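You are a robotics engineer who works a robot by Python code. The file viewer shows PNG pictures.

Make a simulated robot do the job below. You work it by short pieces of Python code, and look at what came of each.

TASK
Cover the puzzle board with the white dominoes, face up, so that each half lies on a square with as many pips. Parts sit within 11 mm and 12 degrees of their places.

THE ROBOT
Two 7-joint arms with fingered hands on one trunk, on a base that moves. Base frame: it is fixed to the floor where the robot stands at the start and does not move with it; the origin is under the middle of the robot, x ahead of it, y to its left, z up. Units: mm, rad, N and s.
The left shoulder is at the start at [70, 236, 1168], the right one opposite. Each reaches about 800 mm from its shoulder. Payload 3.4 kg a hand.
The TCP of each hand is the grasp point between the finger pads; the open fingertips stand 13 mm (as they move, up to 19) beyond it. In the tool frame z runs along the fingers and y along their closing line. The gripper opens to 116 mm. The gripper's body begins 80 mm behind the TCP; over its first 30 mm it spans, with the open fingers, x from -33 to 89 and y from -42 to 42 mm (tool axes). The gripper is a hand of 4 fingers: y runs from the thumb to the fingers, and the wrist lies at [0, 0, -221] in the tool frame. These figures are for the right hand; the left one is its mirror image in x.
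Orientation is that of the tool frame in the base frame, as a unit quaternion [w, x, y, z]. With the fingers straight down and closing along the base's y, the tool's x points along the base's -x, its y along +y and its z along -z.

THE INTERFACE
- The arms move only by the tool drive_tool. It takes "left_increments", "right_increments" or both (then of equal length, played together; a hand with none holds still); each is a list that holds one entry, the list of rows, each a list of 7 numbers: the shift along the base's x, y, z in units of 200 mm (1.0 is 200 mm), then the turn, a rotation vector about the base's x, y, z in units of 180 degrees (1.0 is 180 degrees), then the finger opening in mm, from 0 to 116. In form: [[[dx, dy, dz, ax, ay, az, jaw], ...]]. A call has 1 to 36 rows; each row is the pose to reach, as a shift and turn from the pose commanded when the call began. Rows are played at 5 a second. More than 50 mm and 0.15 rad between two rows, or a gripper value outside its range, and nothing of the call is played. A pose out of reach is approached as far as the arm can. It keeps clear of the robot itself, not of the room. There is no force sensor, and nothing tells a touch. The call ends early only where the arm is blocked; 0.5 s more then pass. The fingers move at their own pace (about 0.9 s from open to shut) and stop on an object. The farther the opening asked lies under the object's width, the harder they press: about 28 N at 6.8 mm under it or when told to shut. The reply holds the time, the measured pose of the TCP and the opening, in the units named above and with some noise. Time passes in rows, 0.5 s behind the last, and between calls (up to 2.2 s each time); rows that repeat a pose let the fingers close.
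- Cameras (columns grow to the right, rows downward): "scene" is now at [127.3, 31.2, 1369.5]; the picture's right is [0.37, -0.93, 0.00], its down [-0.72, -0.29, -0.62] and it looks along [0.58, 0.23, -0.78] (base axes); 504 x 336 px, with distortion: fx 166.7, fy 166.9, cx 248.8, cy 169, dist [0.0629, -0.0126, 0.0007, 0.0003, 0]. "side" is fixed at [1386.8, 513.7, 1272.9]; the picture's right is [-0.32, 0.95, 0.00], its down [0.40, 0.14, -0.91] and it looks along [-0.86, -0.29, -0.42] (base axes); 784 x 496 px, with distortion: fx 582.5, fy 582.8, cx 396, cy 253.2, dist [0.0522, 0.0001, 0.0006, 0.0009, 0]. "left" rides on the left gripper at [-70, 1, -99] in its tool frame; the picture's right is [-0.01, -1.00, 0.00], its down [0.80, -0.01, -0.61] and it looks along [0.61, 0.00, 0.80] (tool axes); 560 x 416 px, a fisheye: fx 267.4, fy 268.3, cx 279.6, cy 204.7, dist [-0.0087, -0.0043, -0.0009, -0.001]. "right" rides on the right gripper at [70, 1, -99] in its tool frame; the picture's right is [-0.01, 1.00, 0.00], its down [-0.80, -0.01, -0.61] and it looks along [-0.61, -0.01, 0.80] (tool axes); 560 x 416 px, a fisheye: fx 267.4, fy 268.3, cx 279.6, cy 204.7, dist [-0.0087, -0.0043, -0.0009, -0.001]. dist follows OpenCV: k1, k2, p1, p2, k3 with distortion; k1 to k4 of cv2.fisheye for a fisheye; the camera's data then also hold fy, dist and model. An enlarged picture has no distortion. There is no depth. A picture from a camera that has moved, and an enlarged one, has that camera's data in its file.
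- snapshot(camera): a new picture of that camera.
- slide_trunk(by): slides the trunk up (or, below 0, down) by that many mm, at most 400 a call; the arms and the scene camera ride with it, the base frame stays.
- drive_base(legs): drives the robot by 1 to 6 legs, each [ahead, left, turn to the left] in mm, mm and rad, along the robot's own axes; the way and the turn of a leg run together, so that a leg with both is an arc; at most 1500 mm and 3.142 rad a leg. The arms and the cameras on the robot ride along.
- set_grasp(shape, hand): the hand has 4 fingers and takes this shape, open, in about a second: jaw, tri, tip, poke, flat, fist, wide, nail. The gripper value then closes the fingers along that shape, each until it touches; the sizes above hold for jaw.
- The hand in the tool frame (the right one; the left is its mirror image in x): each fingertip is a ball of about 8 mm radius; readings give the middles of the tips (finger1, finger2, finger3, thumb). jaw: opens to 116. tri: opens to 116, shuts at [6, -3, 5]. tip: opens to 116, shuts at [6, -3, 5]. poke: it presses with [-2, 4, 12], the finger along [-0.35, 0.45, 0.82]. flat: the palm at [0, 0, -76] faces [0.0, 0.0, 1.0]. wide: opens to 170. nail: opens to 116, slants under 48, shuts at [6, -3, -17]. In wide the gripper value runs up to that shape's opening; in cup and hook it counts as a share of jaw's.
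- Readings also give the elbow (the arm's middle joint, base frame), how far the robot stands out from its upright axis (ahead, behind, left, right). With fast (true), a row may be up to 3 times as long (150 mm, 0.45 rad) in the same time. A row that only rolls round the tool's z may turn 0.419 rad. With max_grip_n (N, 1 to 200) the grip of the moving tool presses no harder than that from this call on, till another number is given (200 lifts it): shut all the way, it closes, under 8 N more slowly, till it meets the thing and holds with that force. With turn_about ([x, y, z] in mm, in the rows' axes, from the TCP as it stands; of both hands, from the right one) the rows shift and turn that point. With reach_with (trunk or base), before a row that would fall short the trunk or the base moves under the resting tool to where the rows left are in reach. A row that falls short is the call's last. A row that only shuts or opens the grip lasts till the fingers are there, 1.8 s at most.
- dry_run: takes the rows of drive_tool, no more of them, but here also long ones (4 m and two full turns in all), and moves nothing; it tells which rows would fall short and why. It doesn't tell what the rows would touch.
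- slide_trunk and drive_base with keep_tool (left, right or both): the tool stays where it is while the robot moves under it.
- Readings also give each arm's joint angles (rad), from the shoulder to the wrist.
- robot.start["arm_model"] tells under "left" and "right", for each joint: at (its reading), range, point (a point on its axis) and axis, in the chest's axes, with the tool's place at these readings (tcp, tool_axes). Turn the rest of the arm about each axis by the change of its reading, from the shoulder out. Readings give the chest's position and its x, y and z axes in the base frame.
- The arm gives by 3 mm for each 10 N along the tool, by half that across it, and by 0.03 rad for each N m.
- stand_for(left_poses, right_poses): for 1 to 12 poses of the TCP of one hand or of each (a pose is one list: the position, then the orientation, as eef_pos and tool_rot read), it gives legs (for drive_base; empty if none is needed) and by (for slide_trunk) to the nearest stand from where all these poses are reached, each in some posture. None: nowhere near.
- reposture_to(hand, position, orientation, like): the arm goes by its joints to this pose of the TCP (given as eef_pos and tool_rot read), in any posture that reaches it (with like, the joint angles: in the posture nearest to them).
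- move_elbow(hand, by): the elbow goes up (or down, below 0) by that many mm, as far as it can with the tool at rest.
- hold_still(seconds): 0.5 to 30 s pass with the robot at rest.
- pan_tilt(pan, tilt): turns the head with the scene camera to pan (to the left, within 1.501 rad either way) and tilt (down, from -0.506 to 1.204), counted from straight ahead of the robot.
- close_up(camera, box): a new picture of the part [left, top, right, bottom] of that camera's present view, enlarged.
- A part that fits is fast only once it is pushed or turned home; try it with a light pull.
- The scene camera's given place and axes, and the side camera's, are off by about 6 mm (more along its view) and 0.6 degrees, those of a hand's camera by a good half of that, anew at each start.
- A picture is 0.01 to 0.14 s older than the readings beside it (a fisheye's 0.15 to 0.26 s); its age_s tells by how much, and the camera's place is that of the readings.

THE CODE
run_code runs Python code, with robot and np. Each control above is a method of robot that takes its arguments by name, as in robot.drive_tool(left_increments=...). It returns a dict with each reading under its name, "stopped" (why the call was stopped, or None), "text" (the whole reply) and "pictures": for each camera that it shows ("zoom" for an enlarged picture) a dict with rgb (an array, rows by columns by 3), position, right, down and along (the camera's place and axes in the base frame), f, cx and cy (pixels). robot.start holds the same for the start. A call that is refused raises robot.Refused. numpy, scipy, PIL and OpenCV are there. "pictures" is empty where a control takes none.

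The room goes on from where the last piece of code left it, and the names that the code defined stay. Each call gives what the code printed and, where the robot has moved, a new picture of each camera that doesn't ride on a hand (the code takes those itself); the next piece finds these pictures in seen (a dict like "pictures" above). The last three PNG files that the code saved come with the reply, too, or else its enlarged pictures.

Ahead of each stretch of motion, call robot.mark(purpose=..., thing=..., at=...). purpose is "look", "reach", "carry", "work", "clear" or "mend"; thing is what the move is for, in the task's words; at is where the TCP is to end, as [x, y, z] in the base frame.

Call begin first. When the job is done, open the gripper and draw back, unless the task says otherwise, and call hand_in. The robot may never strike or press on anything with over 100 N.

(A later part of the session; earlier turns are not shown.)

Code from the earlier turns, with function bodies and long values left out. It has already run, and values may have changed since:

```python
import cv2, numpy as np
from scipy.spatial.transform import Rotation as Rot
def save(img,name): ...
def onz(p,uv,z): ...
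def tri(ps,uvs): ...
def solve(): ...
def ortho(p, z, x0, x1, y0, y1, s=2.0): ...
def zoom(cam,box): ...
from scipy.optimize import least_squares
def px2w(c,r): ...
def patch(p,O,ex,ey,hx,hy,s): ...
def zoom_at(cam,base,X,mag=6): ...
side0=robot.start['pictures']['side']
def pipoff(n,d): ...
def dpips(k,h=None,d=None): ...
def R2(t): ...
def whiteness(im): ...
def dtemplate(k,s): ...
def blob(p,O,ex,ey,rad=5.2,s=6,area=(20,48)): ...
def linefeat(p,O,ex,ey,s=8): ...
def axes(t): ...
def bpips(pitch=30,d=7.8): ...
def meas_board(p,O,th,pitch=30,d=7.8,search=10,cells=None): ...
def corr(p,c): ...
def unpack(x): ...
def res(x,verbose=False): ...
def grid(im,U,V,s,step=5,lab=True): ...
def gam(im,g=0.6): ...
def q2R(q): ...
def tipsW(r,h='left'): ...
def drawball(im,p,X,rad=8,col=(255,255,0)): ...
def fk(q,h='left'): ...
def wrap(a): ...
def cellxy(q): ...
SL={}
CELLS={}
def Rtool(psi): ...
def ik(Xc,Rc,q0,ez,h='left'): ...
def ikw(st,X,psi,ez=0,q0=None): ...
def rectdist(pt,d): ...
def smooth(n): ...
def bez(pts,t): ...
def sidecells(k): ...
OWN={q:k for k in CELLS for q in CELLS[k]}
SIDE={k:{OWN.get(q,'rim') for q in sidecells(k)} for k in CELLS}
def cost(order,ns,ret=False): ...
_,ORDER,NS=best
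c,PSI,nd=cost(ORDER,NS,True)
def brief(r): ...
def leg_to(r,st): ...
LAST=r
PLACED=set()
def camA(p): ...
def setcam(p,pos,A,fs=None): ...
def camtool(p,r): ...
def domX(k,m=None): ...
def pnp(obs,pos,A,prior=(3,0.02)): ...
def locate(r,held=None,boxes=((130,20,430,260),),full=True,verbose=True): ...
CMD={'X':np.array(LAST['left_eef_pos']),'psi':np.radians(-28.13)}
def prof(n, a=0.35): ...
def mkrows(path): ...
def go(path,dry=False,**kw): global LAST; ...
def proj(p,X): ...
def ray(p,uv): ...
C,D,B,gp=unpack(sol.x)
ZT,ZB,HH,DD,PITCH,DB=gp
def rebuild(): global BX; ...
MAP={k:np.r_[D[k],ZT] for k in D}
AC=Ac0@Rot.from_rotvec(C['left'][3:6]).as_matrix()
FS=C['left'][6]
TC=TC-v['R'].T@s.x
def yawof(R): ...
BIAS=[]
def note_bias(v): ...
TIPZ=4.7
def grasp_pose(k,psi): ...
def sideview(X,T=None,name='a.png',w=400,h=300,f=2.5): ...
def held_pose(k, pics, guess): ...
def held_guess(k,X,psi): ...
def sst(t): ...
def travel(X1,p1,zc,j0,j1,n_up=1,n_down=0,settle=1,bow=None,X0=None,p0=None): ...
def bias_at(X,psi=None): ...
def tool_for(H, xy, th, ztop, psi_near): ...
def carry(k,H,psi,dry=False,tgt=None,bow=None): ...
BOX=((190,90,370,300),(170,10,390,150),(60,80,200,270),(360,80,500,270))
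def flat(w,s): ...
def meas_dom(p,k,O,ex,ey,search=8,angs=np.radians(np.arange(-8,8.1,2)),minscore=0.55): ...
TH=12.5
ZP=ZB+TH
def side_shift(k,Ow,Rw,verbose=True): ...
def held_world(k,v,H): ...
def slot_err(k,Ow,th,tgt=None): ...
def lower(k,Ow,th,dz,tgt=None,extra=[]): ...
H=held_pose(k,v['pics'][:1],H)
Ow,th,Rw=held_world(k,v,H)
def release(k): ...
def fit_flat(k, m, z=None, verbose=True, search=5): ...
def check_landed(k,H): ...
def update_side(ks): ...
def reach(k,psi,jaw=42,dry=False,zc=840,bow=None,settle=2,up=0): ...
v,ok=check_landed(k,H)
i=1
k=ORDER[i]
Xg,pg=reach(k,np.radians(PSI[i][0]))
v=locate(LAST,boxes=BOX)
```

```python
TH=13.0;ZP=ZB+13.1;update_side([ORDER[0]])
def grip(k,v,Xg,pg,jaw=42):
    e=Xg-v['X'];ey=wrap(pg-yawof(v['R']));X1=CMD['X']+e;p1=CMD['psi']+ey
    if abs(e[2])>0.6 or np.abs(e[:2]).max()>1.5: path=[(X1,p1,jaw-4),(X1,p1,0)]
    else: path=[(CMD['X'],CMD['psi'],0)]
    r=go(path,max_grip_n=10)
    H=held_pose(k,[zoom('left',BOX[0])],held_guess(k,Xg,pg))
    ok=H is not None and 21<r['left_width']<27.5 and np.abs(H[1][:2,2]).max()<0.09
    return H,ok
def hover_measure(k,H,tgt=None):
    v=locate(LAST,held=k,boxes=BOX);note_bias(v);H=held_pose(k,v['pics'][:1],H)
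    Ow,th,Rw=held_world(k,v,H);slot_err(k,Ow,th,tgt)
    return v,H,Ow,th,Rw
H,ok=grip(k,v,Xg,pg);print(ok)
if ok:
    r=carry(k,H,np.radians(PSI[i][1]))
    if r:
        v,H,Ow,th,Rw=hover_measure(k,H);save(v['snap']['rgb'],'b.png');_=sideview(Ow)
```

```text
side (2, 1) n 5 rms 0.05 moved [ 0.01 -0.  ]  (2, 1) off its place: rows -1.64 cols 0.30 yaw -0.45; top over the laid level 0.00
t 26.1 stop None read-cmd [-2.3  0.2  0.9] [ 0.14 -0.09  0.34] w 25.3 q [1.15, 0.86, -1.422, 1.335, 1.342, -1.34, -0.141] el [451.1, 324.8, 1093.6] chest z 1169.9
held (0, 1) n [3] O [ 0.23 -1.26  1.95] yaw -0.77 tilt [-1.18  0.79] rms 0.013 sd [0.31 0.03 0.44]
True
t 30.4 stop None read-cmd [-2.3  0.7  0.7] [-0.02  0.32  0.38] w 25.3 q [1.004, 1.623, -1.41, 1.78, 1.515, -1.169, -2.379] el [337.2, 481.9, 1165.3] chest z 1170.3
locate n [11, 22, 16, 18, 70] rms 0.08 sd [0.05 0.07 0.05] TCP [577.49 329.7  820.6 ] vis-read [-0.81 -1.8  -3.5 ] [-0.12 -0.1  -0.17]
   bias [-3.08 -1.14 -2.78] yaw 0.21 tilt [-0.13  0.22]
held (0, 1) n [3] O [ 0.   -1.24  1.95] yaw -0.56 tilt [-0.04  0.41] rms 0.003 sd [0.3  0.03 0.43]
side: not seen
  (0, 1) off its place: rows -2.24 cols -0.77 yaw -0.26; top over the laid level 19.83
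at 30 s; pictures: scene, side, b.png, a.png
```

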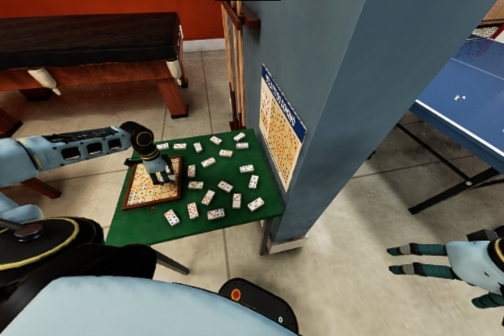

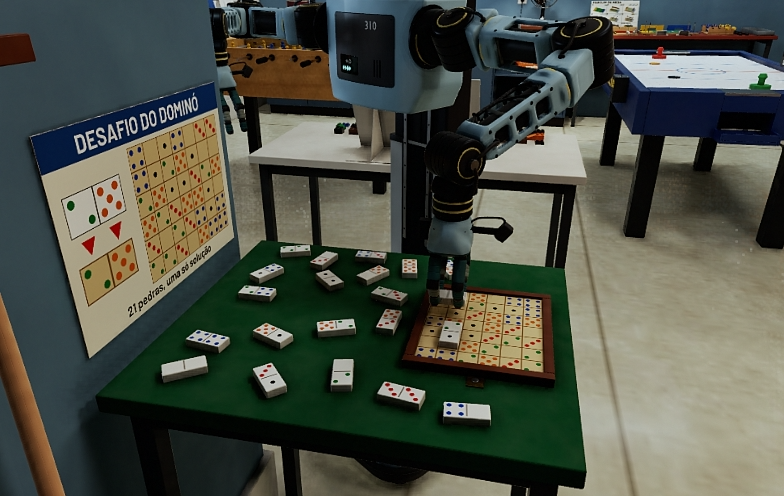

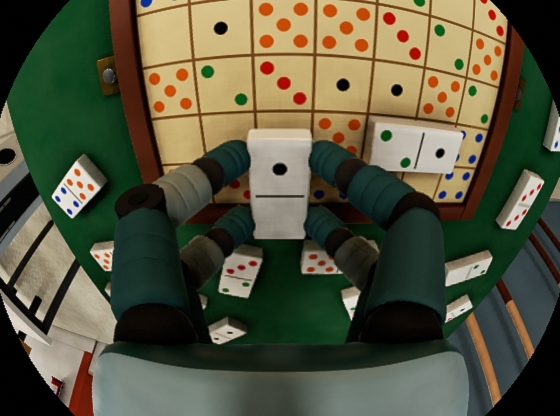

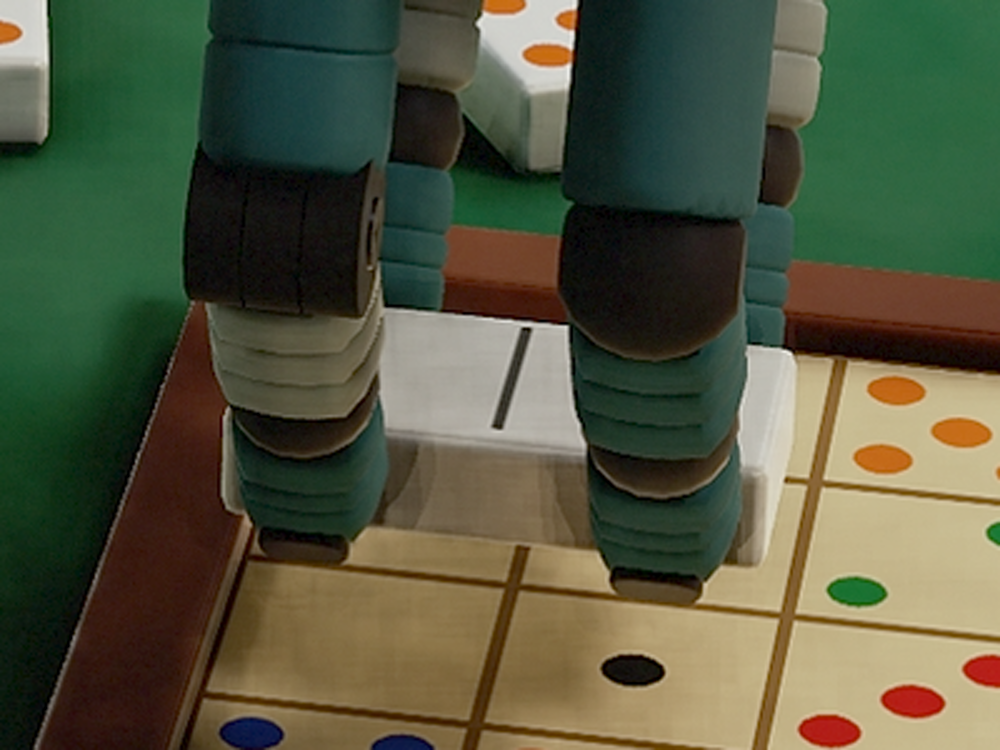

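```python
MAP[ORDER[0]][3]=ZP;update_side([ORDER[0]])
def side_shift(k,Ow,Rw,verbose=True):
    p=corr(zoom_at('side',side0,Ow),C['side']);M=np.c_[dpips(k),np.zeros(len(dpips(k)))];ex,ey=Rw[:,0],Rw[:,1]
    X=[];U=[]
    for m_ in M[:-2]:
        Y=blob(p,Ow+Rw@m_,ex,ey,area=(27,40))
        if Y is not None: X.append(Ow+Rw@m_);U.append(proj(p,Y)[0])
    lf=linefeat(p,Ow,ex,ey)
    if lf is not None and lf[1] is not None:
        for a in (-8,8): X.append(Ow+a*ey);U.append(proj(p,Ow+np.polyval(lf[0],lf[1]+a)*ex+(lf[1]+a)*ey)[0])
    if not X: print('side: not seen');return np.zeros(3)
    X=np.array(X);U=np.array(U)
    s=least_squares(lambda d:np.r_[(proj(p,X+d)-U).ravel()/0.5,d/1.0],np.zeros(3),loss='soft_l1')
    if verbose: print('side n',len(X),'shift',s.x.round(2))
    return s.x
Ow,th,Rw=held_world(k,v,H);slot_err(k,Ow,th)
r=lower(k,Ow,th,0.2,extra=[0])
v=locate(LAST,held=k,boxes=BOX);H=held_pose(k,v['pics'][:1],H)
Ow,th,Rw=held_world(k,v,H);slot_err(k,Ow,th);_=sideview(Ow)
```

```text
side (2, 1) n 5 rms 0.05 moved [0.99 0.2 ]  (2, 1) off its place: rows -0.63 cols 0.38 yaw -0.43; top over the laid level 0.00
side n 2 shift [-0.21  0.95  0.09]
  (0, 1) off its place: rows -2.34 cols 0.20 yaw -0.26; top over the laid level 19.92
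t 31.6 stop None read-cmd [-2.7  0.4  0.3] [-0.02  0.32  0.13] w 25.3 q [0.976, 1.588, -1.429, 1.737, 1.503, -1.124, -2.382] el [345.6, 478.7, 1162.3] chest z 1170.3
locate n [4, 19, 16, 17, 67] rms 0.07 sd [0.05 0.07 0.05] TCP [579.96 330.7  801.04] vis-read [-0.24 -0.6  -2.96] [-0.09 -0.08 -0.1 ]
held (0, 1) n [3] O [-0.   -1.23  1.94] yaw -0.55 tilt [-0.01  0.4 ] rms 0.003 sd [0.3  0.03 0.43]
side n 2 shift [-0.13  0.36  0.1 ]
  (0, 1) off its place: rows 0.23 cols 0.31 yaw -0.20; top over the laid level 0.38
at 32 s; pictures: scene, side, a.png
```

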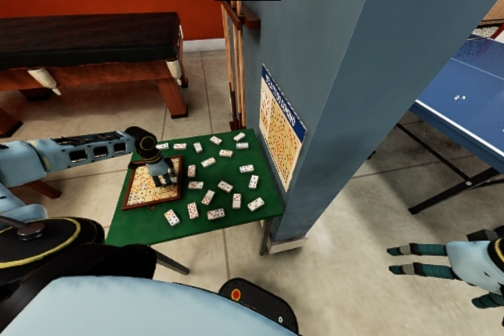

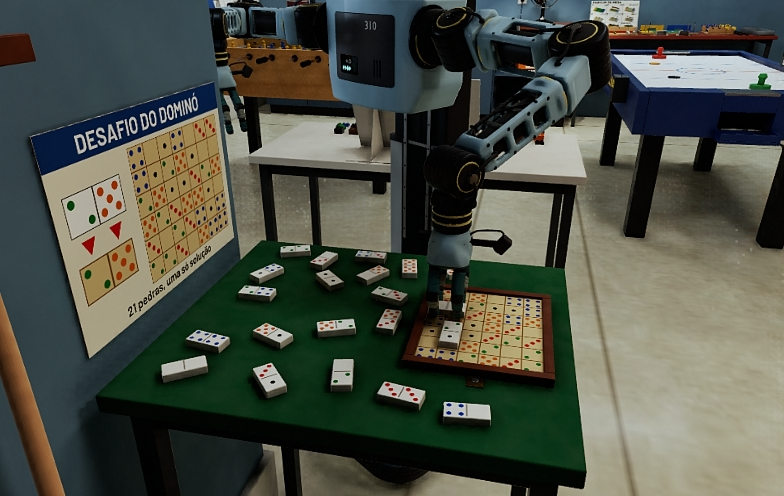

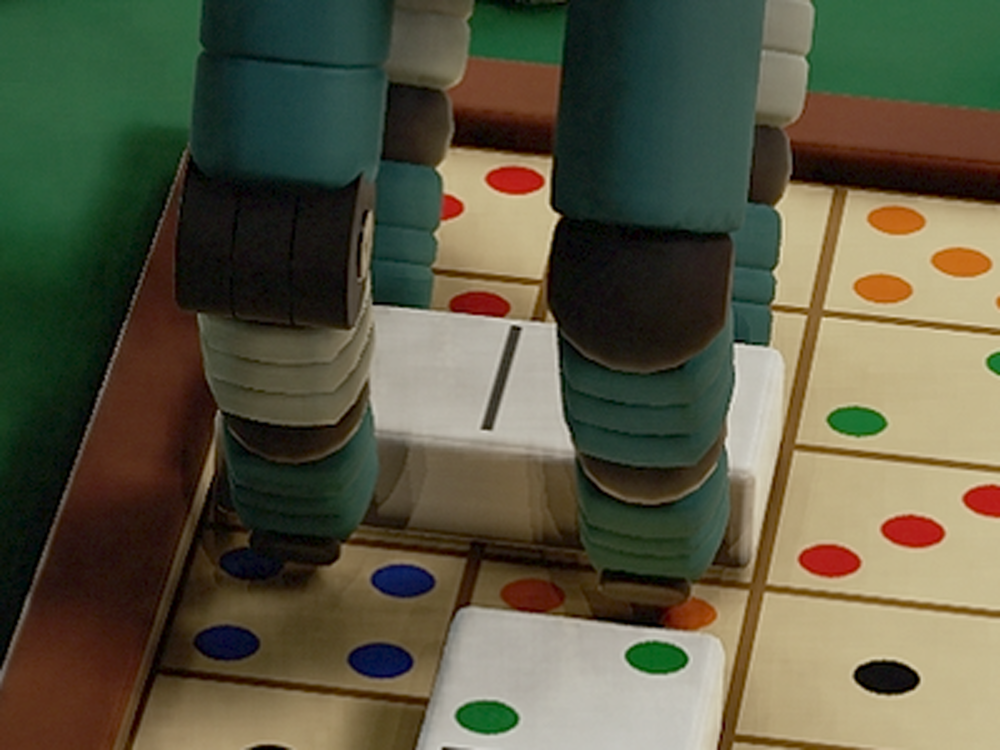

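```python
def next_pick(i,jaw=42,**kw):
    global Xg,pg,v,k
    k=ORDER[i];o=reach(k,np.radians(PSI[i][0]),jaw=jaw,**kw)
    if o is None: return False
    Xg,pg=o
    update_side([ORDER[i-1]])
    v=locate(LAST,boxes=BOX);note_bias(v);e=v['X']-Xg;print('grasp err',e.round(2))
    return np.abs(e[:2]).max()<5 and abs(e[2])<3
def views(X):
    a=sideview(X,name=None,f=1.4);b=gam(robot.snapshot(camera='left')['pictures']['left']['rgb'],0.8)
    save(np.hstack([a[:416],b]),'a.png')
r=release(k);v,ok=check_landed(k,H);print(ok)
if ok:
    i=2;ok=next_pick(i);print(ok);views(Xg)
```

```text
t 33.1 stop None read-cmd [-1.9  0.3 -0.2] [-0.02  0.32  0.13] w 35.3 q [0.979, 1.592, -1.426, 1.742, 1.504, -1.129, -2.382] el [345.3, 476.7, 1164.1] chest z 1170.3
held (0, 1) n [3] O [-0.27 -1.38  3.43] yaw -0.54 tilt [0.08 0.53] rms 0.004 sd [0.3  0.03 0.43]
  (0, 1) off its place: rows 0.49 cols 0.30 yaw -0.22; top over the laid level -0.02
   tilt [-0.3 -0.1]
True
t 37.0 stop None read-cmd [-2.2 -0.3  0.4] [ 0.26 -0.02 -0.15] w 41.7 q [1.028, 0.698, -1.436, 1.892, 1.108, -1.494, -0.981] el [445.1, 289.4, 1053.6] chest z 1169.2
side (0, 1) n 3 rms 0.03 moved [ 0.05 -0.  ]  (0, 1) off its place: rows 0.54 cols 0.29 yaw -0.29; top over the laid level 0.00
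locate n [6, 0, 0, 0, 21] rms 0.07 sd [0.07 0.29 0.18] TCP [440.47 -19.01 792.27] vis-read [-0.93 -2.61 -2.53] [-0.12  0.18 -0.14]
   bias [-3.13 -2.93 -2.13] yaw -0.29 tilt [0.13 0.16]
grasp err [-1.53 -1.6   1.19]
True
at 37 s; pictures: scene, side, a.png
```

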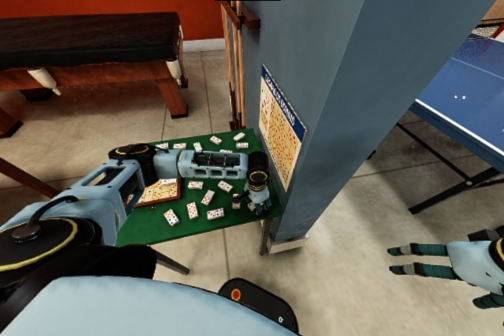

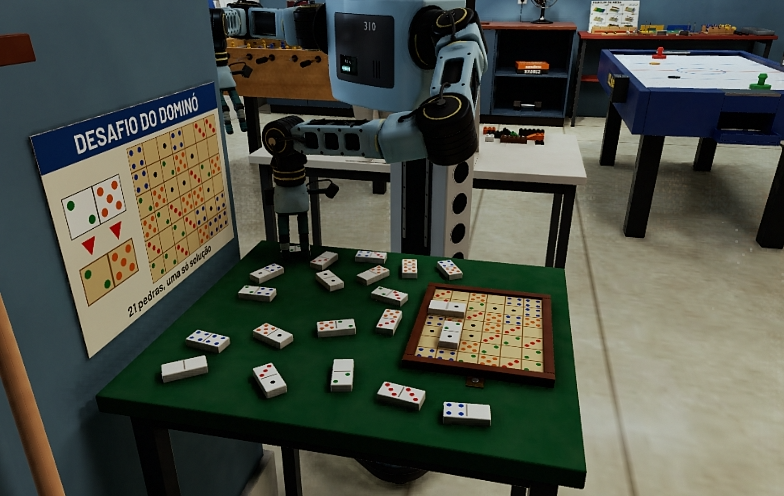

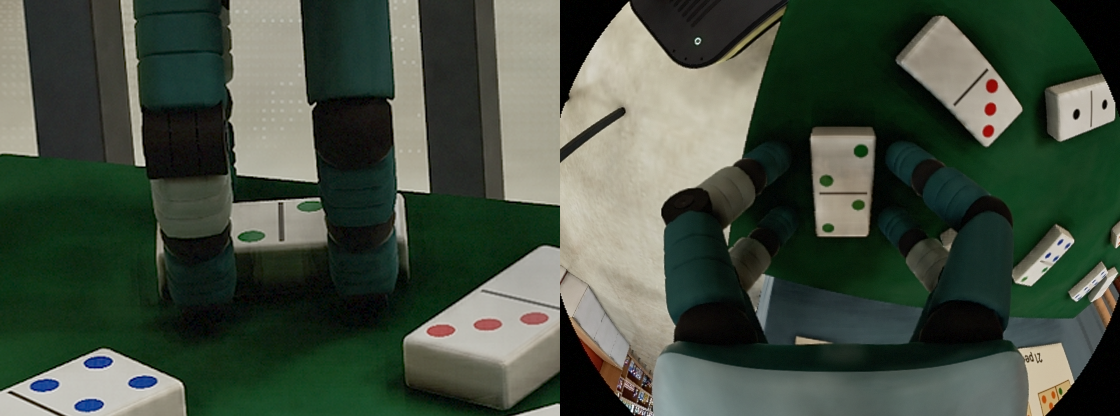

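```python
RIMX,RIMY,RIMH=3.5*PITCH+0.2,3*PITCH+0.2,4.8
LW,WW=57.5,27.3
def toB(xy): return R2(-B[2])@(np.array(xy[:2])-B[:2])
def bbox(m):
    c=toB(m);t=m[2]-B[2];h=np.abs(R2(t))@[LW/2,WW/2];return c-h,c+h
def gaps(k,m,nominal=True):
    lo,hi=bbox(m);g=np.zeros((2,2));who=[[None,None],[None,None]]
    for ax in (0,1):
        for si,s in enumerate((-1,1)):
            best=(99,None)
            for q in CELLS[k]:
                n=list(q);n[ax]+=s;j=OWN.get(tuple(n),'rim')
                if j==k: continue
                if j=='rim': e=s*(RIMX,RIMY)[ax]
                elif j in PLACED: e=bbox(MAP[j])[1-si][ax]
                elif nominal: e=bbox(SL[j])[1-si][ax]
                else: continue
                d=(e-hi[ax]) if s>0 else (lo[ax]-e)
                if d<best[0]: best=(d,j)
            g[ax,si]=best[0];who[ax][si]=best[1]
    return g,who
def target(k):
    g,who=gaps(k,SL[k]);d=np.clip((g[:,1]-g[:,0])/2,-1.5,1.5)
    return np.r_[SL[k][:2]+R2(B[2])@d,SL[k][2]]
def rel_dz(k,H):
    top=ZB
    if 'rim' in SIDE[k]: top=ZB+RIMH
    if SIDE[k]&PLACED: top=ZP
    if top==ZB: return 0.2
    return top+0.6+(TIPZ-H[0][2])+9.5-ZP
def carry(k,H,psi,dry=False,bow=None):
    if k[0]==k[1] and abs(tool_for(H,SL[k][:2],SL[k][2],0,psi)[1]-psi)>1.5: SL[k][2]=wrap(SL[k][2]+np.pi)
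    tgt=target(k)
    X,ps=tool_for(H,tgt[:2],tgt[2],ZP+TH+6,psi);assert abs(ps-psi)<0.3,(ps,psi)
    b,by=bias_at(X);path=travel(X-b,ps-by,845,0,0,bow=bow,n_down=0,settle=2)
    t=go(path,dry=True)
    if dry or not t.startswith('every row'): print(len(path),t);return None
    robot.mark(purpose='carry',thing='white domino %d-%d'%k,at=[float(a) for a in np.r_[X[:2],X[2]-TH-6+rel_dz(k,H)].round()])
    return go(path)
def take_and_lower(i,jaw=42,**kw):
    global H,v,Ow,th,Rw,tgt
    k=ORDER[i];H,ok=grip(k,v,Xg,pg,jaw)
    if not ok: print('grip not right');return False
    if carry(k,H,np.radians(PSI[i][1]),**kw) is None: return False
    tgt=target(k);v,H,Ow,th,Rw=hover_measure(k,H,tgt)
    if np.abs(Rw[:2,2]).max()>0.07 or np.abs(Ow[:2]-tgt[:2]).max()>6: print('odd at hover');return False
    dz=rel_dz(k,H);print('release height',round(dz,1))
    lower(k,Ow,th,dz,tgt,extra=[0])
    return ready()
def ready():
    global H,v,Ow,th,Rw
    v=locate(LAST,held=k,boxes=BOX);H=held_pose(k,v['pics'][:1],H);Ow,th,Rw=held_world(k,v,H);slot_err(k,Ow,th,tgt)
    g,who=gaps(k,np.r_[Ow[:2],th],nominal=False);print('  gaps',g.round(1).tolist(),who)
    return g.min()>0.9 and np.abs(Ow[:2]-tgt[:2]).max()<1.3
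ok=take_and_lower(i);print(ok);views(Ow)
```

```text
t 38.4 stop None read-cmd [-2.3 -0.4  0.6] [-0.35  0.08  0.03] w 24.9 q [1.025, 0.709, -1.433, 1.892, 1.108, -1.484, -0.979] el [443.8, 292.9, 1053.9] chest z 1169.2
held (2, 2) n [6] O [-0.55 -1.34  1.63] yaw -0.29 tilt [0.44 0.4 ] rms 0.040 sd [0.22 0.02 0.31]
t 43.1 stop None read-cmd [-2.5 -0.1  0.4] [-0.01  0.11  0.31] w 25.2 q [0.887, 1.405, -1.19, 0.955, 1.658, -1.269, -1.456] el [378.2, 449.3, 1134.8] chest z 1170.0
locate n [2, 10, 22, 0, 41] rms 0.09 sd [0.18 0.15 0.13] TCP [670.47 476.91 819.25] vis-read [ 1.27  0.81 -3.95] [-0.06  0.13 -0.18]
   bias [-1.27  0.71 -3.58] yaw 0.13 tilt [-0.07  0.25]
held (2, 2) n [6] O [-0.44 -1.21  1.21] yaw -0.22 tilt [0.75 0.64] rms 0.044 sd [0.22 0.03 0.32]
side n 6 shift [ 0.13 -0.14 -0.42]
  (2, 2) off its place: rows 0.61 cols 0.62 yaw -0.18; top over the laid level 18.80
release height 5.3
t 44.4 stop None read-cmd [-2.3  0.8  0.6] [-0.01  0.11  0.13] w 25.2 q [0.864, 1.384, -1.196, 0.934, 1.667, -1.239, -1.461] el [378.9, 446.4, 1129.4] chest z 1170.0
locate n [3, 9, 20, 0, 43] rms 0.08 sd [0.14 0.13 0.11] TCP [669.56 475.74 806.87] vis-read [ 0.66 -0.56 -3.03] [ 0.04  0.05 -0.12]
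held (2, 2) n [6] O [-0.46 -1.21  1.19] yaw -0.23 tilt [0.78 0.65] rms 0.043 sd [0.22 0.02 0.31]
side n 3 shift [ 0.58 -0.26 -1.17]
  (2, 2) off its place: rows -0.01 cols -0.61 yaw -0.12; top over the laid level 5.70
  gaps [[99.0, 2.2], [99.0, 2.8]] [[None, 'rim'], [None, 'rim']]
True
at 44 s; pictures: scene, side, a.png
```

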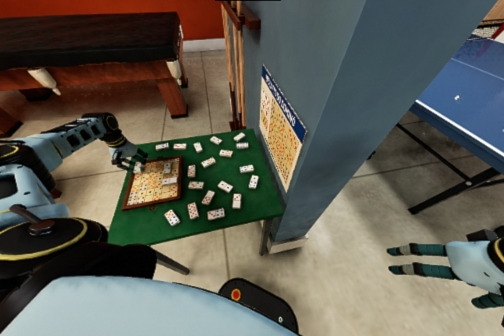

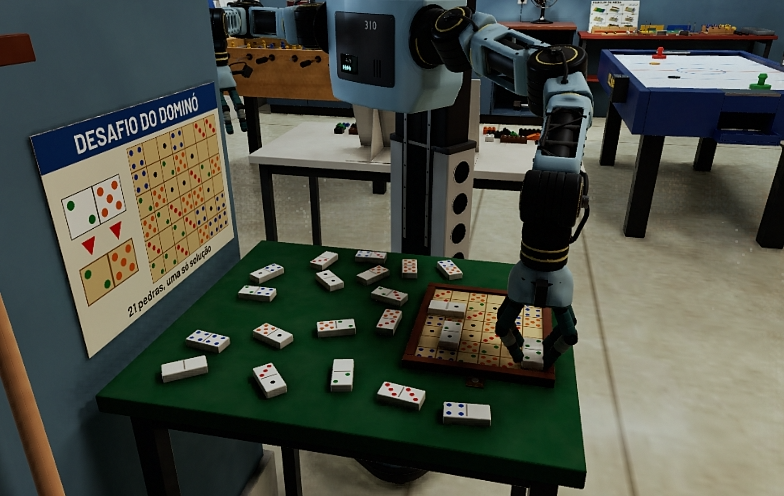

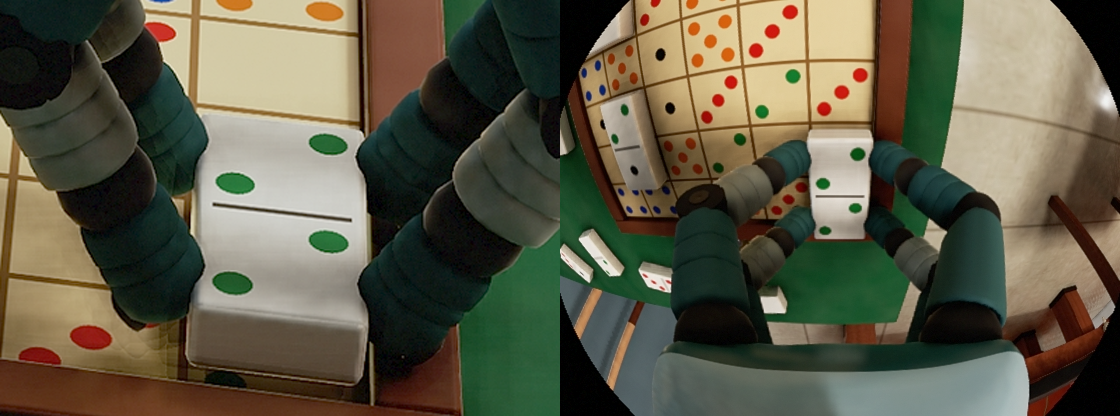

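```python
DEPTH=1.8
r=release(k);v,ok=check_landed(k,H);print(ok);a0=sideview(np.r_[SL[k][:2],ZP],name='b.png',f=1.5)
if ok:
    i=3;ok=next_pick(i);print(ok);views(Xg)
```

```text
t 45.9 stop None read-cmd [-1.3 -0.2  0.4] [-0.01  0.11  0.13] w 35.7 q [0.867, 1.389, -1.192, 0.939, 1.663, -1.246, -1.459] el [377.1, 448.6, 1132.0] chest z 1170.0
held (2, 2) n [6] O [-0.52 -0.85  8.4 ] yaw -0.07 tilt [0.32 0.34] rms 0.043 sd [0.22 0.02 0.33]
  (2, 2) off its place: rows -1.02 cols -1.23 yaw -0.31; top over the laid level 0.43
   tilt [ 0.5 -0.3]
True
t 50.7 stop None read-cmd [-1.3  0.2  1.3] [-0.12 -0.11  0.16] w 41.3 q [0.871, 0.955, -1.285, 2.021, 1.087, -1.468, -0.185] el [420.4, 357.2, 1060.6] chest z 1170.0
side (2, 2) n 6 rms 0.05 moved [ 0.4  -0.05]  (2, 2) off its place: rows -0.63 cols -1.33 yaw -0.40; top over the laid level 0.00
locate n [5, 0, 0, 15, 41] rms 0.08 sd [0.08 0.09 0.1 ] TCP [463.46  54.93 791.47] vis-read [-1.44 -3.27 -3.83] [-0.15  0.05 -0.11]
   bias [-2.75 -3.05 -2.52] yaw 0.05 tilt [-0.27 -0.06]
grasp err [ 0.14 -0.37 -0.21]
True
at 51 s; pictures: scene, side, b.png, a.png
```

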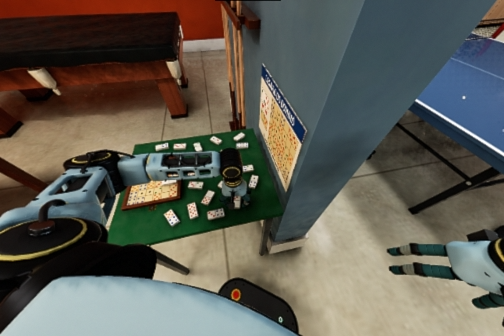

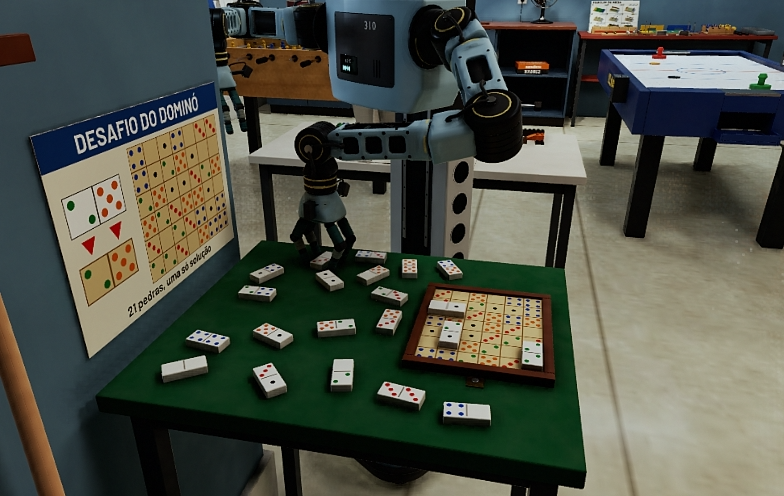

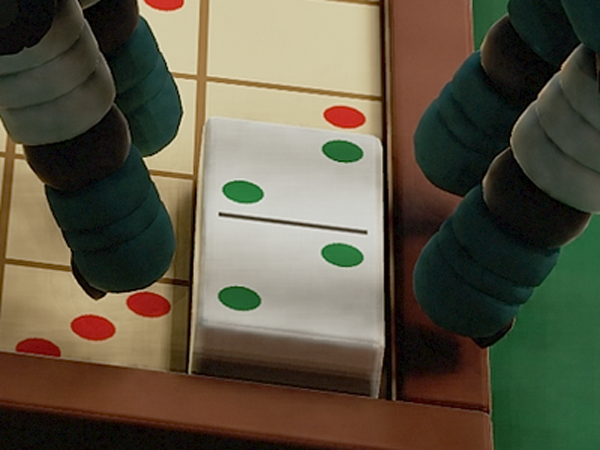

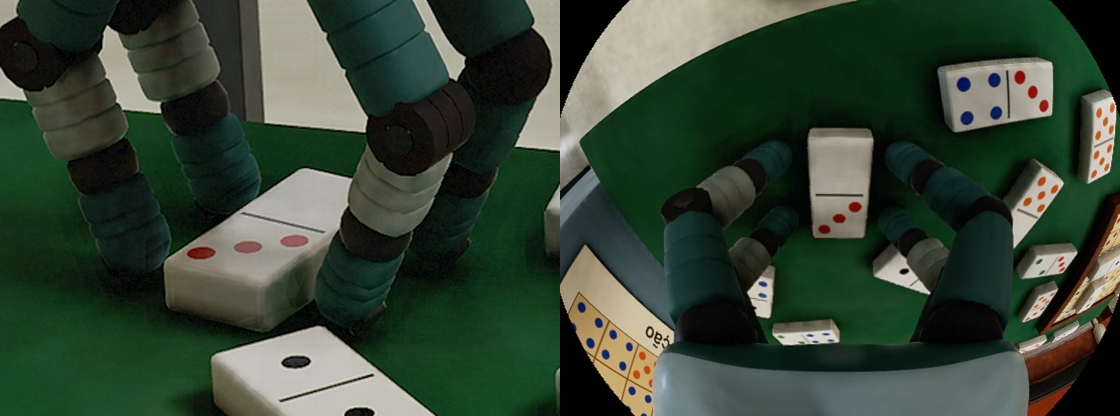

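```python
def cycle(nxt=True,jaw=42,njaw=42,**kw):
    global i,v
    if not take_and_lower(i,jaw,**kw): print('HOLD before release');views(Ow);return False
    return finish(nxt,njaw)
def finish(nxt=True,njaw=42):
    global i,v
    release(k);v,ok=check_landed(k,H);sideview(np.r_[SL[k][:2],ZP],name='b.png',f=1.5)
    if not ok: print('HOLD landing');views(np.r_[SL[k][:2],ZP]);return False
    if not nxt: return True
    i+=1;ok=next_pick(i,njaw)
    if not ok: print('HOLD at pick')
    views(Xg);return ok
print(cycle())
```

```text
t 52.1 stop None read-cmd [-1.2  0.4  1.1] [-0.35 -0.09  0.28] w 26.0 q [0.871, 0.955, -1.285, 2.021, 1.087, -1.468, -0.185] el [420.4, 357.2, 1060.6] chest z 1170.0
held (3, 0) n [5] O [-1.02 -1.33  1.02] yaw 1.66 tilt [0.71 0.17] rms 0.050 sd [0.3  0.04 0.42]
t 56.4 stop None read-cmd [-2.7  1.5  0.8] [ 0.11  0.12 -0.13] w 26.0 q [0.726, 1.669, -1.22, 1.365, 1.758, -1.108, -1.274] el [333.6, 483.0, 1175.4] chest z 1169.3
locate n [5, 18, 24, 0, 52] rms 0.06 sd [0.12 0.11 0.11] TCP [610.63 469.42 819.37] vis-read [ 0.93 -0.68 -3.83] [-0.04  0.03 -0.09]
   bias [-1.76  0.78 -2.98] yaw -0.23 tilt [0.07 0.15]
held (3, 0) n [5] O [-1.25 -1.14  0.43] yaw 1.21 tilt [1.17 1.08] rms 0.030 sd [0.27 0.04 0.37]
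side n 5 shift [ 0.49 -0.28 -0.93]
  (3, 0) off its place: rows -0.09 cols -0.16 yaw 0.07; top over the laid level 19.20
release height 6.1
t 57.7 stop None read-cmd [-3.1  1.1  1.4] [ 0.11  0.12 -0.06] w 26.0 q [0.712, 1.644, -1.232, 1.34, 1.759, -1.082, -1.281] el [337.1, 480.3, 1173.6] chest z 1169.3
locate n [13, 15, 31, 0, 56] rms 0.07 sd [0.08 0.07 0.09] TCP [610.85 469.22 807.07] vis-read [ 1.45 -0.68 -3.53] [ 0.01  0.01 -0.08]
held (3, 0) n [5] O [-1.45 -1.13  0.15] yaw 1.19 tilt [1.35 1.08] rms 0.024 sd [0.26 0.04 0.36]
side: not seen
  (3, 0) off its place: rows -0.55 cols -0.07 yaw 0.11; top over the laid level 8.10
  gaps [[99.0, 3.0], [99.0, 2.3]] [[None, (2, 2)], [None, 'rim']]
t 59.2 stop None read-cmd [-2.3 -0.5 -0. ] [ 0.11  0.12 -0.06] w 34.8 q [0.712, 1.649, -1.229, 1.347, 1.758, -1.086, -1.276] el [334.7, 481.2, 1173.9] chest z 1169.3
held (3, 0) n [5] O [-0.85 -3.19  7.95] yaw 1.65 tilt [0.45 0.6 ] rms 0.029 sd [0.27 0.04 0.4 ]
  (3, 0) off its place: rows -0.50 cols 0.52 yaw -0.35; top over the laid level 0.94
   tilt [ 0.6 -0.7]
t 63.2 stop None read-cmd [-2.3 -0.7  2.7] [0.   0.   0.43] w 40.3 q [0.824, 1.335, -1.279, 2.107, 1.194, -1.285, -0.724] el [383.5, 438.8, 1113.9] chest z 1168.8
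side (3, 0) n 5 rms 0.05 moved [0.76 0.12]  (3, 0) off its place: rows 0.28 cols 0.55 yaw -0.65; top over the laid level 0.00
locate n [7, 9, 8, 0, 26] rms 0.06 sd [0.21 0.22 0.12] TCP [490.64 166.89 791.57] vis-read [ 0.04 -1.91 -5.53] [-0.01  0.01 -0.29]
   bias [-2.26 -2.59 -2.82] yaw 0.14 tilt [-0.01  0.01]
grasp err [ 0.14 -0.32 -0.11]
True
at 63 s; pictures: scene, side, b.png, a.png
```

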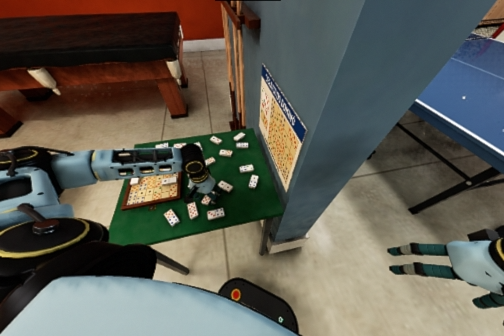

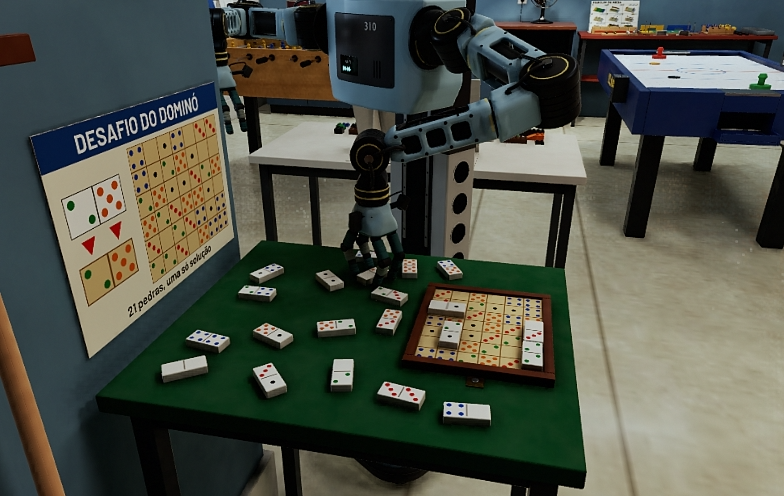

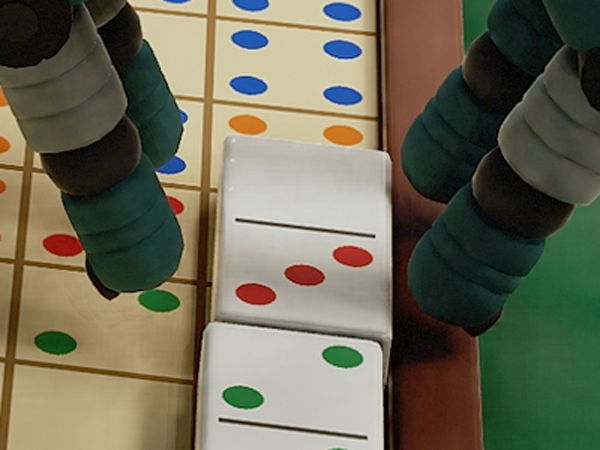

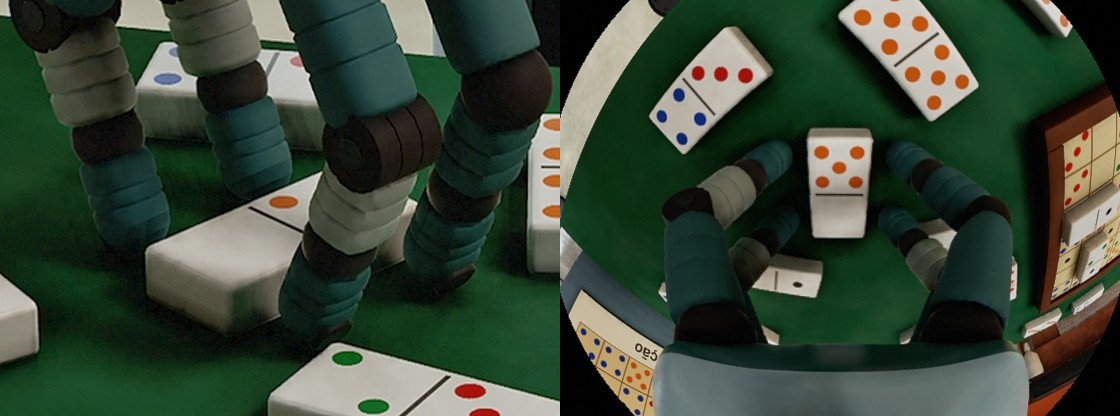

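```python
import inspect
def held_pose(k,pics,guess):
    O,Rd=guess
    M=np.c_[dpips(k),np.zeros(len(dpips(k)))];M[:-2]*=1.006
    for it in range(2):
        obs=[]
        for p in pics:
            q=setcam(p,TC,AC,FS)
            mm=meas_dom(q,k,O,Rd[:,0],Rd[:,1],search=6 if it==0 else 2,angs=np.radians([-4,-2,0,2,4] if it==0 else [0]),minscore=0.5)
            if mm and mm[1]: obs.append((q,M[[i for i,u in mm[1]]],np.array([u for i,u in mm[1]])))
        if not obs: return None
        def f(x):
            Rr=Rd@Rot.from_rotvec(x[3:]).as_matrix();o=[]
            for q,m,uv in obs:
                X=O+x[:3]+m@Rr.T;o.append(((proj(q,X)-uv)/q['f']*((X-q['position'])@q['along'])[:,None]).ravel()/0.05)
            return np.r_[np.concatenate(o),Rr[:2,2]/0.02,x[:3]/5]
        s=least_squares(f,np.zeros(6),x_scale=[1,1,1,.01,.01,.01],loss='soft_l1',f_scale=2)
        O=O+s.x[:3];Rd=Rd@Rot.from_rotvec(s.x[3:]).as_matrix()
    print('held',k,'n',[len(o[1]) for o in obs],'O',O.round(2),'yaw %.2f'%np.degrees(np.arctan(Rd[1,0]/Rd[0,0])),'tilt',np.degrees(Rd[:2,2]).round(2),'rms %.3f'%(s.fun[:-5].std()*0.05))
    return O,Rd
DEPTH=1.6
print(cycle())
```

```text
t 64.7 stop None read-cmd [-1.8  0.   0.8] [0.   0.   0.43] w 23.6 q [0.822, 1.337, -1.279, 2.107, 1.192, -1.283, -0.724] el [383.5, 438.8, 1113.9] chest z 1168.7
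held (0, 5) n [7] O [ 0.26 -0.16  1.72] yaw -1.10 tilt [0.94 0.88] rms 0.028
t 69.3 stop None read-cmd [-1.2  0.4  1.2] [ 0.15  0.17 -0.15] w 22.4 q [0.754, 1.902, -1.347, 1.972, 1.587, -0.965, 0.677] el [289.6, 496.2, 1220.0] chest z 1169.2
locate n [7, 8, 33, 0, 55] rms 0.08 sd [0.08 0.09 0.06] TCP [515.02 386.29 819.22] vis-read [-0.88  1.69 -4.48] [-0.01 -0.05 -0.04]
   bias [-2.1   2.05 -3.3 ] yaw -0.19 tilt [0.15 0.12]
held (0, 5) n [7] O [ 0.15 -0.2   1.8 ] yaw -1.22 tilt [0.87 0.5 ] rms 0.033
side n 4 shift [-0.07 -0.23  0.23]
  (0, 5) off its place: rows 0.46 cols 2.30 yaw -0.19; top over the laid level 18.82
release height 4.7
t 70.5 stop None read-cmd [-2.1  0.9  0.3] [0.15 0.17 0.22] w 22.4 q [0.738, 1.868, -1.363, 1.953, 1.562, -0.939, 0.705] el [297.9, 495.4, 1211.2] chest z 1169.2
locate n [9, 7, 22, 0, 58] rms 0.07 sd [0.07 0.09 0.06] TCP [514.84 383.49 805.73] vis-read [ 0.04  0.69 -2.97] [ 0.02  0.03 -0.13]
held (0, 5) n [7] O [ 0.15 -0.21  1.81] yaw -1.23 tilt [0.88 0.5 ] rms 0.033
side n 3 shift [ 0.23 -0.06 -0.35]
  (0, 5) off its place: rows 0.27 cols -0.32 yaw 0.30; top over the laid level 4.75
  gaps [[2.4, 99.0], [99.0, 99.0]] [['rim', None], [None, None]]
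t 72.0 stop None read-cmd [-2.   0.5  0.4] [0.24 0.09 0.22] w 36.0 q [0.74, 1.874, -1.358, 1.958, 1.566, -0.944, 0.703] el [295.9, 497.7, 1213.1] chest z 1169.2
held (0, 5) n [7] O [ 0.12 -0.01  8.18] yaw -1.14 tilt [0.99 0.27] rms 0.035
  (0, 5) off its place: rows 1.01 cols -0.33 yaw 0.18; top over the laid level -0.25
   tilt [0.3 0.8]
t 75.3 stop None read-cmd [-2.7  0.6  0.9] [ 0.    0.   -0.04] w 41.2 q [0.679, 1.854, -1.431, 2.351, 1.173, -0.908, 0.225] el [300.1, 497.2, 1214.0] chest z 1172.3
side (0, 5) n 7 rms 0.05 moved [ 0.2  -0.12]  (0, 5) off its place: rows 1.19 cols -0.47 yaw 0.02; top over the laid level 0.00
locate n [13, 0, 11, 0, 37] rms 0.08 sd [0.07 0.1  0.09] TCP [421.98 294.67 791.9 ] vis-read [-0.32 -1.33 -3.9 ] [ 0.13  0.09 -0.07]
   bias [-2.99 -0.71 -3.01] yaw -0.11 tilt [0.13 0.09]
grasp err [-0.75 -0.28  0.02]
True
at 75 s; pictures: scene, side, b.png, a.png
```

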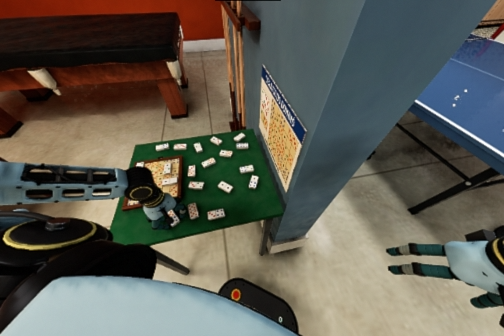

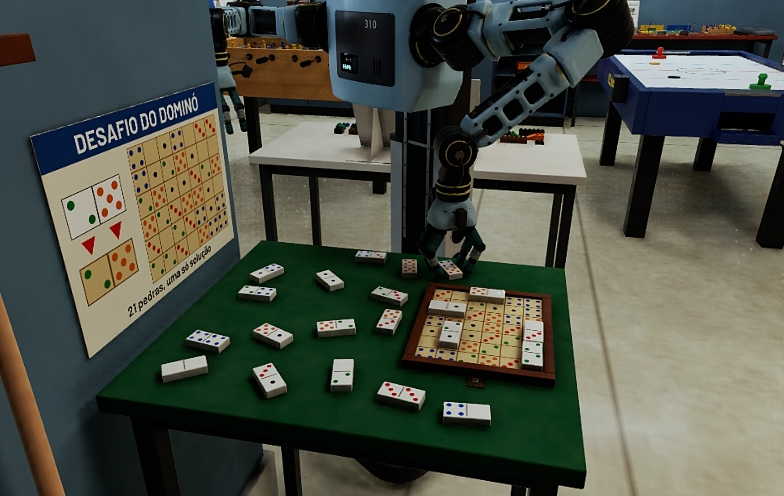

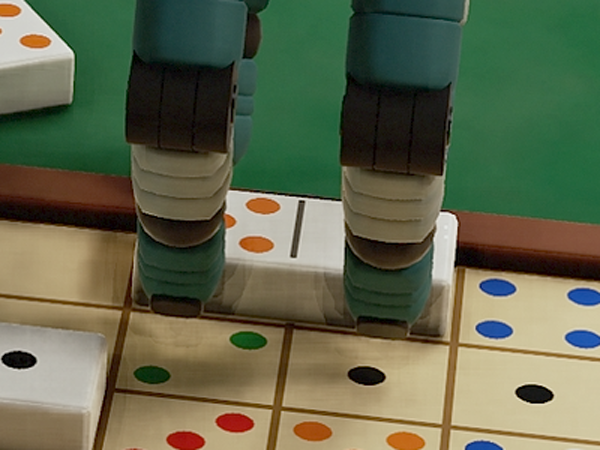

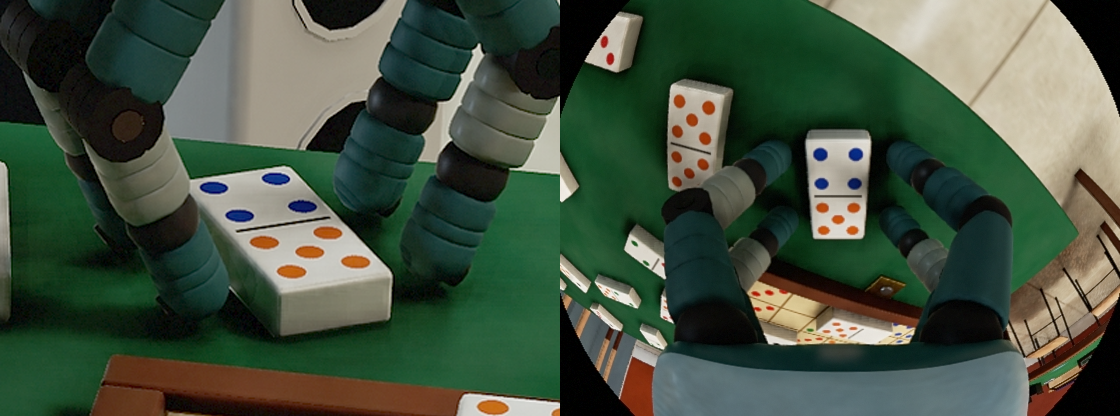

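```python
def target(k):
    g,who=gaps(k,SL[k]);g=g+0.8*np.array([[w=='rim' for w in a] for a in who]);d=np.clip((g[:,1]-g[:,0])/2,-1.5,1.5)
    return np.r_[SL[k][:2]+R2(B[2])@d,SL[k][2]]
print(cycle())
```

```text
t 76.8 stop None read-cmd [-2.5  0.6  0.9] [ 0.    0.   -0.04] w 22.5 q [0.679, 1.854, -1.431, 2.351, 1.173, -0.908, 0.225] el [300.1, 497.2, 1214.0] chest z 1172.3
held (5, 4) n [11] O [ 0.53 -0.69  2.96] yaw -0.86 tilt [ 0.81 -0.27] rms 0.074
t 79.0 stop None read-cmd [-1.8  0.3  0.9] [-0.22 -0.13 -0.07] w 22.5 q [0.761, 1.874, -1.377, 1.667, 1.772, -0.969, -1.225] el [295.4, 497.9, 1211.1] chest z 1169.0
locate n [10, 8, 27, 0, 52] rms 0.08 sd [0.06 0.06 0.08] TCP [549.86 461.73 821.52] vis-read [-0.04 -0.77 -3.28] [-0.17  0.17  0.16]
   bias [-1.8  -0.43 -2.39] yaw 0.09 tilt [-0.4   0.04]
held (5, 4) n [9] O [ 0.22 -0.76  2.16] yaw -1.29 tilt [0.55 0.12] rms 0.062
side n 3 shift [ 0.41  0.95 -0.81]
  (5, 4) off its place: rows 0.13 cols -0.31 yaw 0.64; top over the laid level 19.72
release height 4.3
t 80.2 stop None read-cmd [-1.4  0.6  0.6] [-0.11 -0.01  0.22] w 22.5 q [0.747, 1.843, -1.401, 1.642, 1.766, -0.93, -1.232] el [298.9, 497.4, 1208.2] chest z 1169.0
locate n [13, 7, 21, 0, 58] rms 0.08 sd [0.06 0.06 0.08] TCP [549.73 463.76 805.72] vis-read [-0.37  0.66 -3.38] [ 0.06 -0.07 -0.16]
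held (5, 4) n [9] O [ 0.23 -0.76  2.17] yaw -1.29 tilt [0.5  0.18] rms 0.055
side n 6 shift [ 0.41 -0.06 -0.97]
  (5, 4) off its place: rows 0.15 cols 0.72 yaw -0.01; top over the laid level 3.75
  gaps [[99.0, 2.8], [99.0, 1.1]] [[None, (3, 0)], [None, 'rim']]
t 81.7 stop None read-cmd [-2.3  1.7  0.2] [-0.11 -0.01  0.22] w 35.5 q [0.749, 1.85, -1.396, 1.649, 1.765, -0.937, -1.23] el [301.3, 496.8, 1207.4] chest z 1169.0
held (5, 4) n [11] O [ 0.56 -1.16  8.25] yaw -1.09 tilt [0.79 0.03] rms 0.044
  (5, 4) off its place: rows -0.09 cols 0.29 yaw -0.20; top over the laid level 0.25
   tilt [0.7 0.1]
t 84.8 stop None read-cmd [-1.8  0.   1.1] [ 0.    0.   -0.08] w 41.3 q [0.675, 1.592, -1.283, 2.304, 1.145, -1.122, 0.045] el [346.7, 476.8, 1157.6] chest z 1171.3
side (5, 4) n 11 rms 0.05 moved [ 0.15 -0.12]  (5, 4) off its place: rows 0.04 cols 0.15 yaw -0.23; top over the laid level 0.00
locate n [12, 0, 13, 0, 36] rms 0.07 sd [0.06 0.09 0.08] TCP [442.54 222.89 792.27] vis-read [-0.56 -1.01 -3.63] [ 0.07 -0.04 -0.02]
   bias [-2.39 -0.96 -2.51] yaw -0.10 tilt [ 0.07 -0.04]
grasp err [0.16 0.58 0.4 ]
True
at 85 s; pictures: scene, side, b.png, a.png
```

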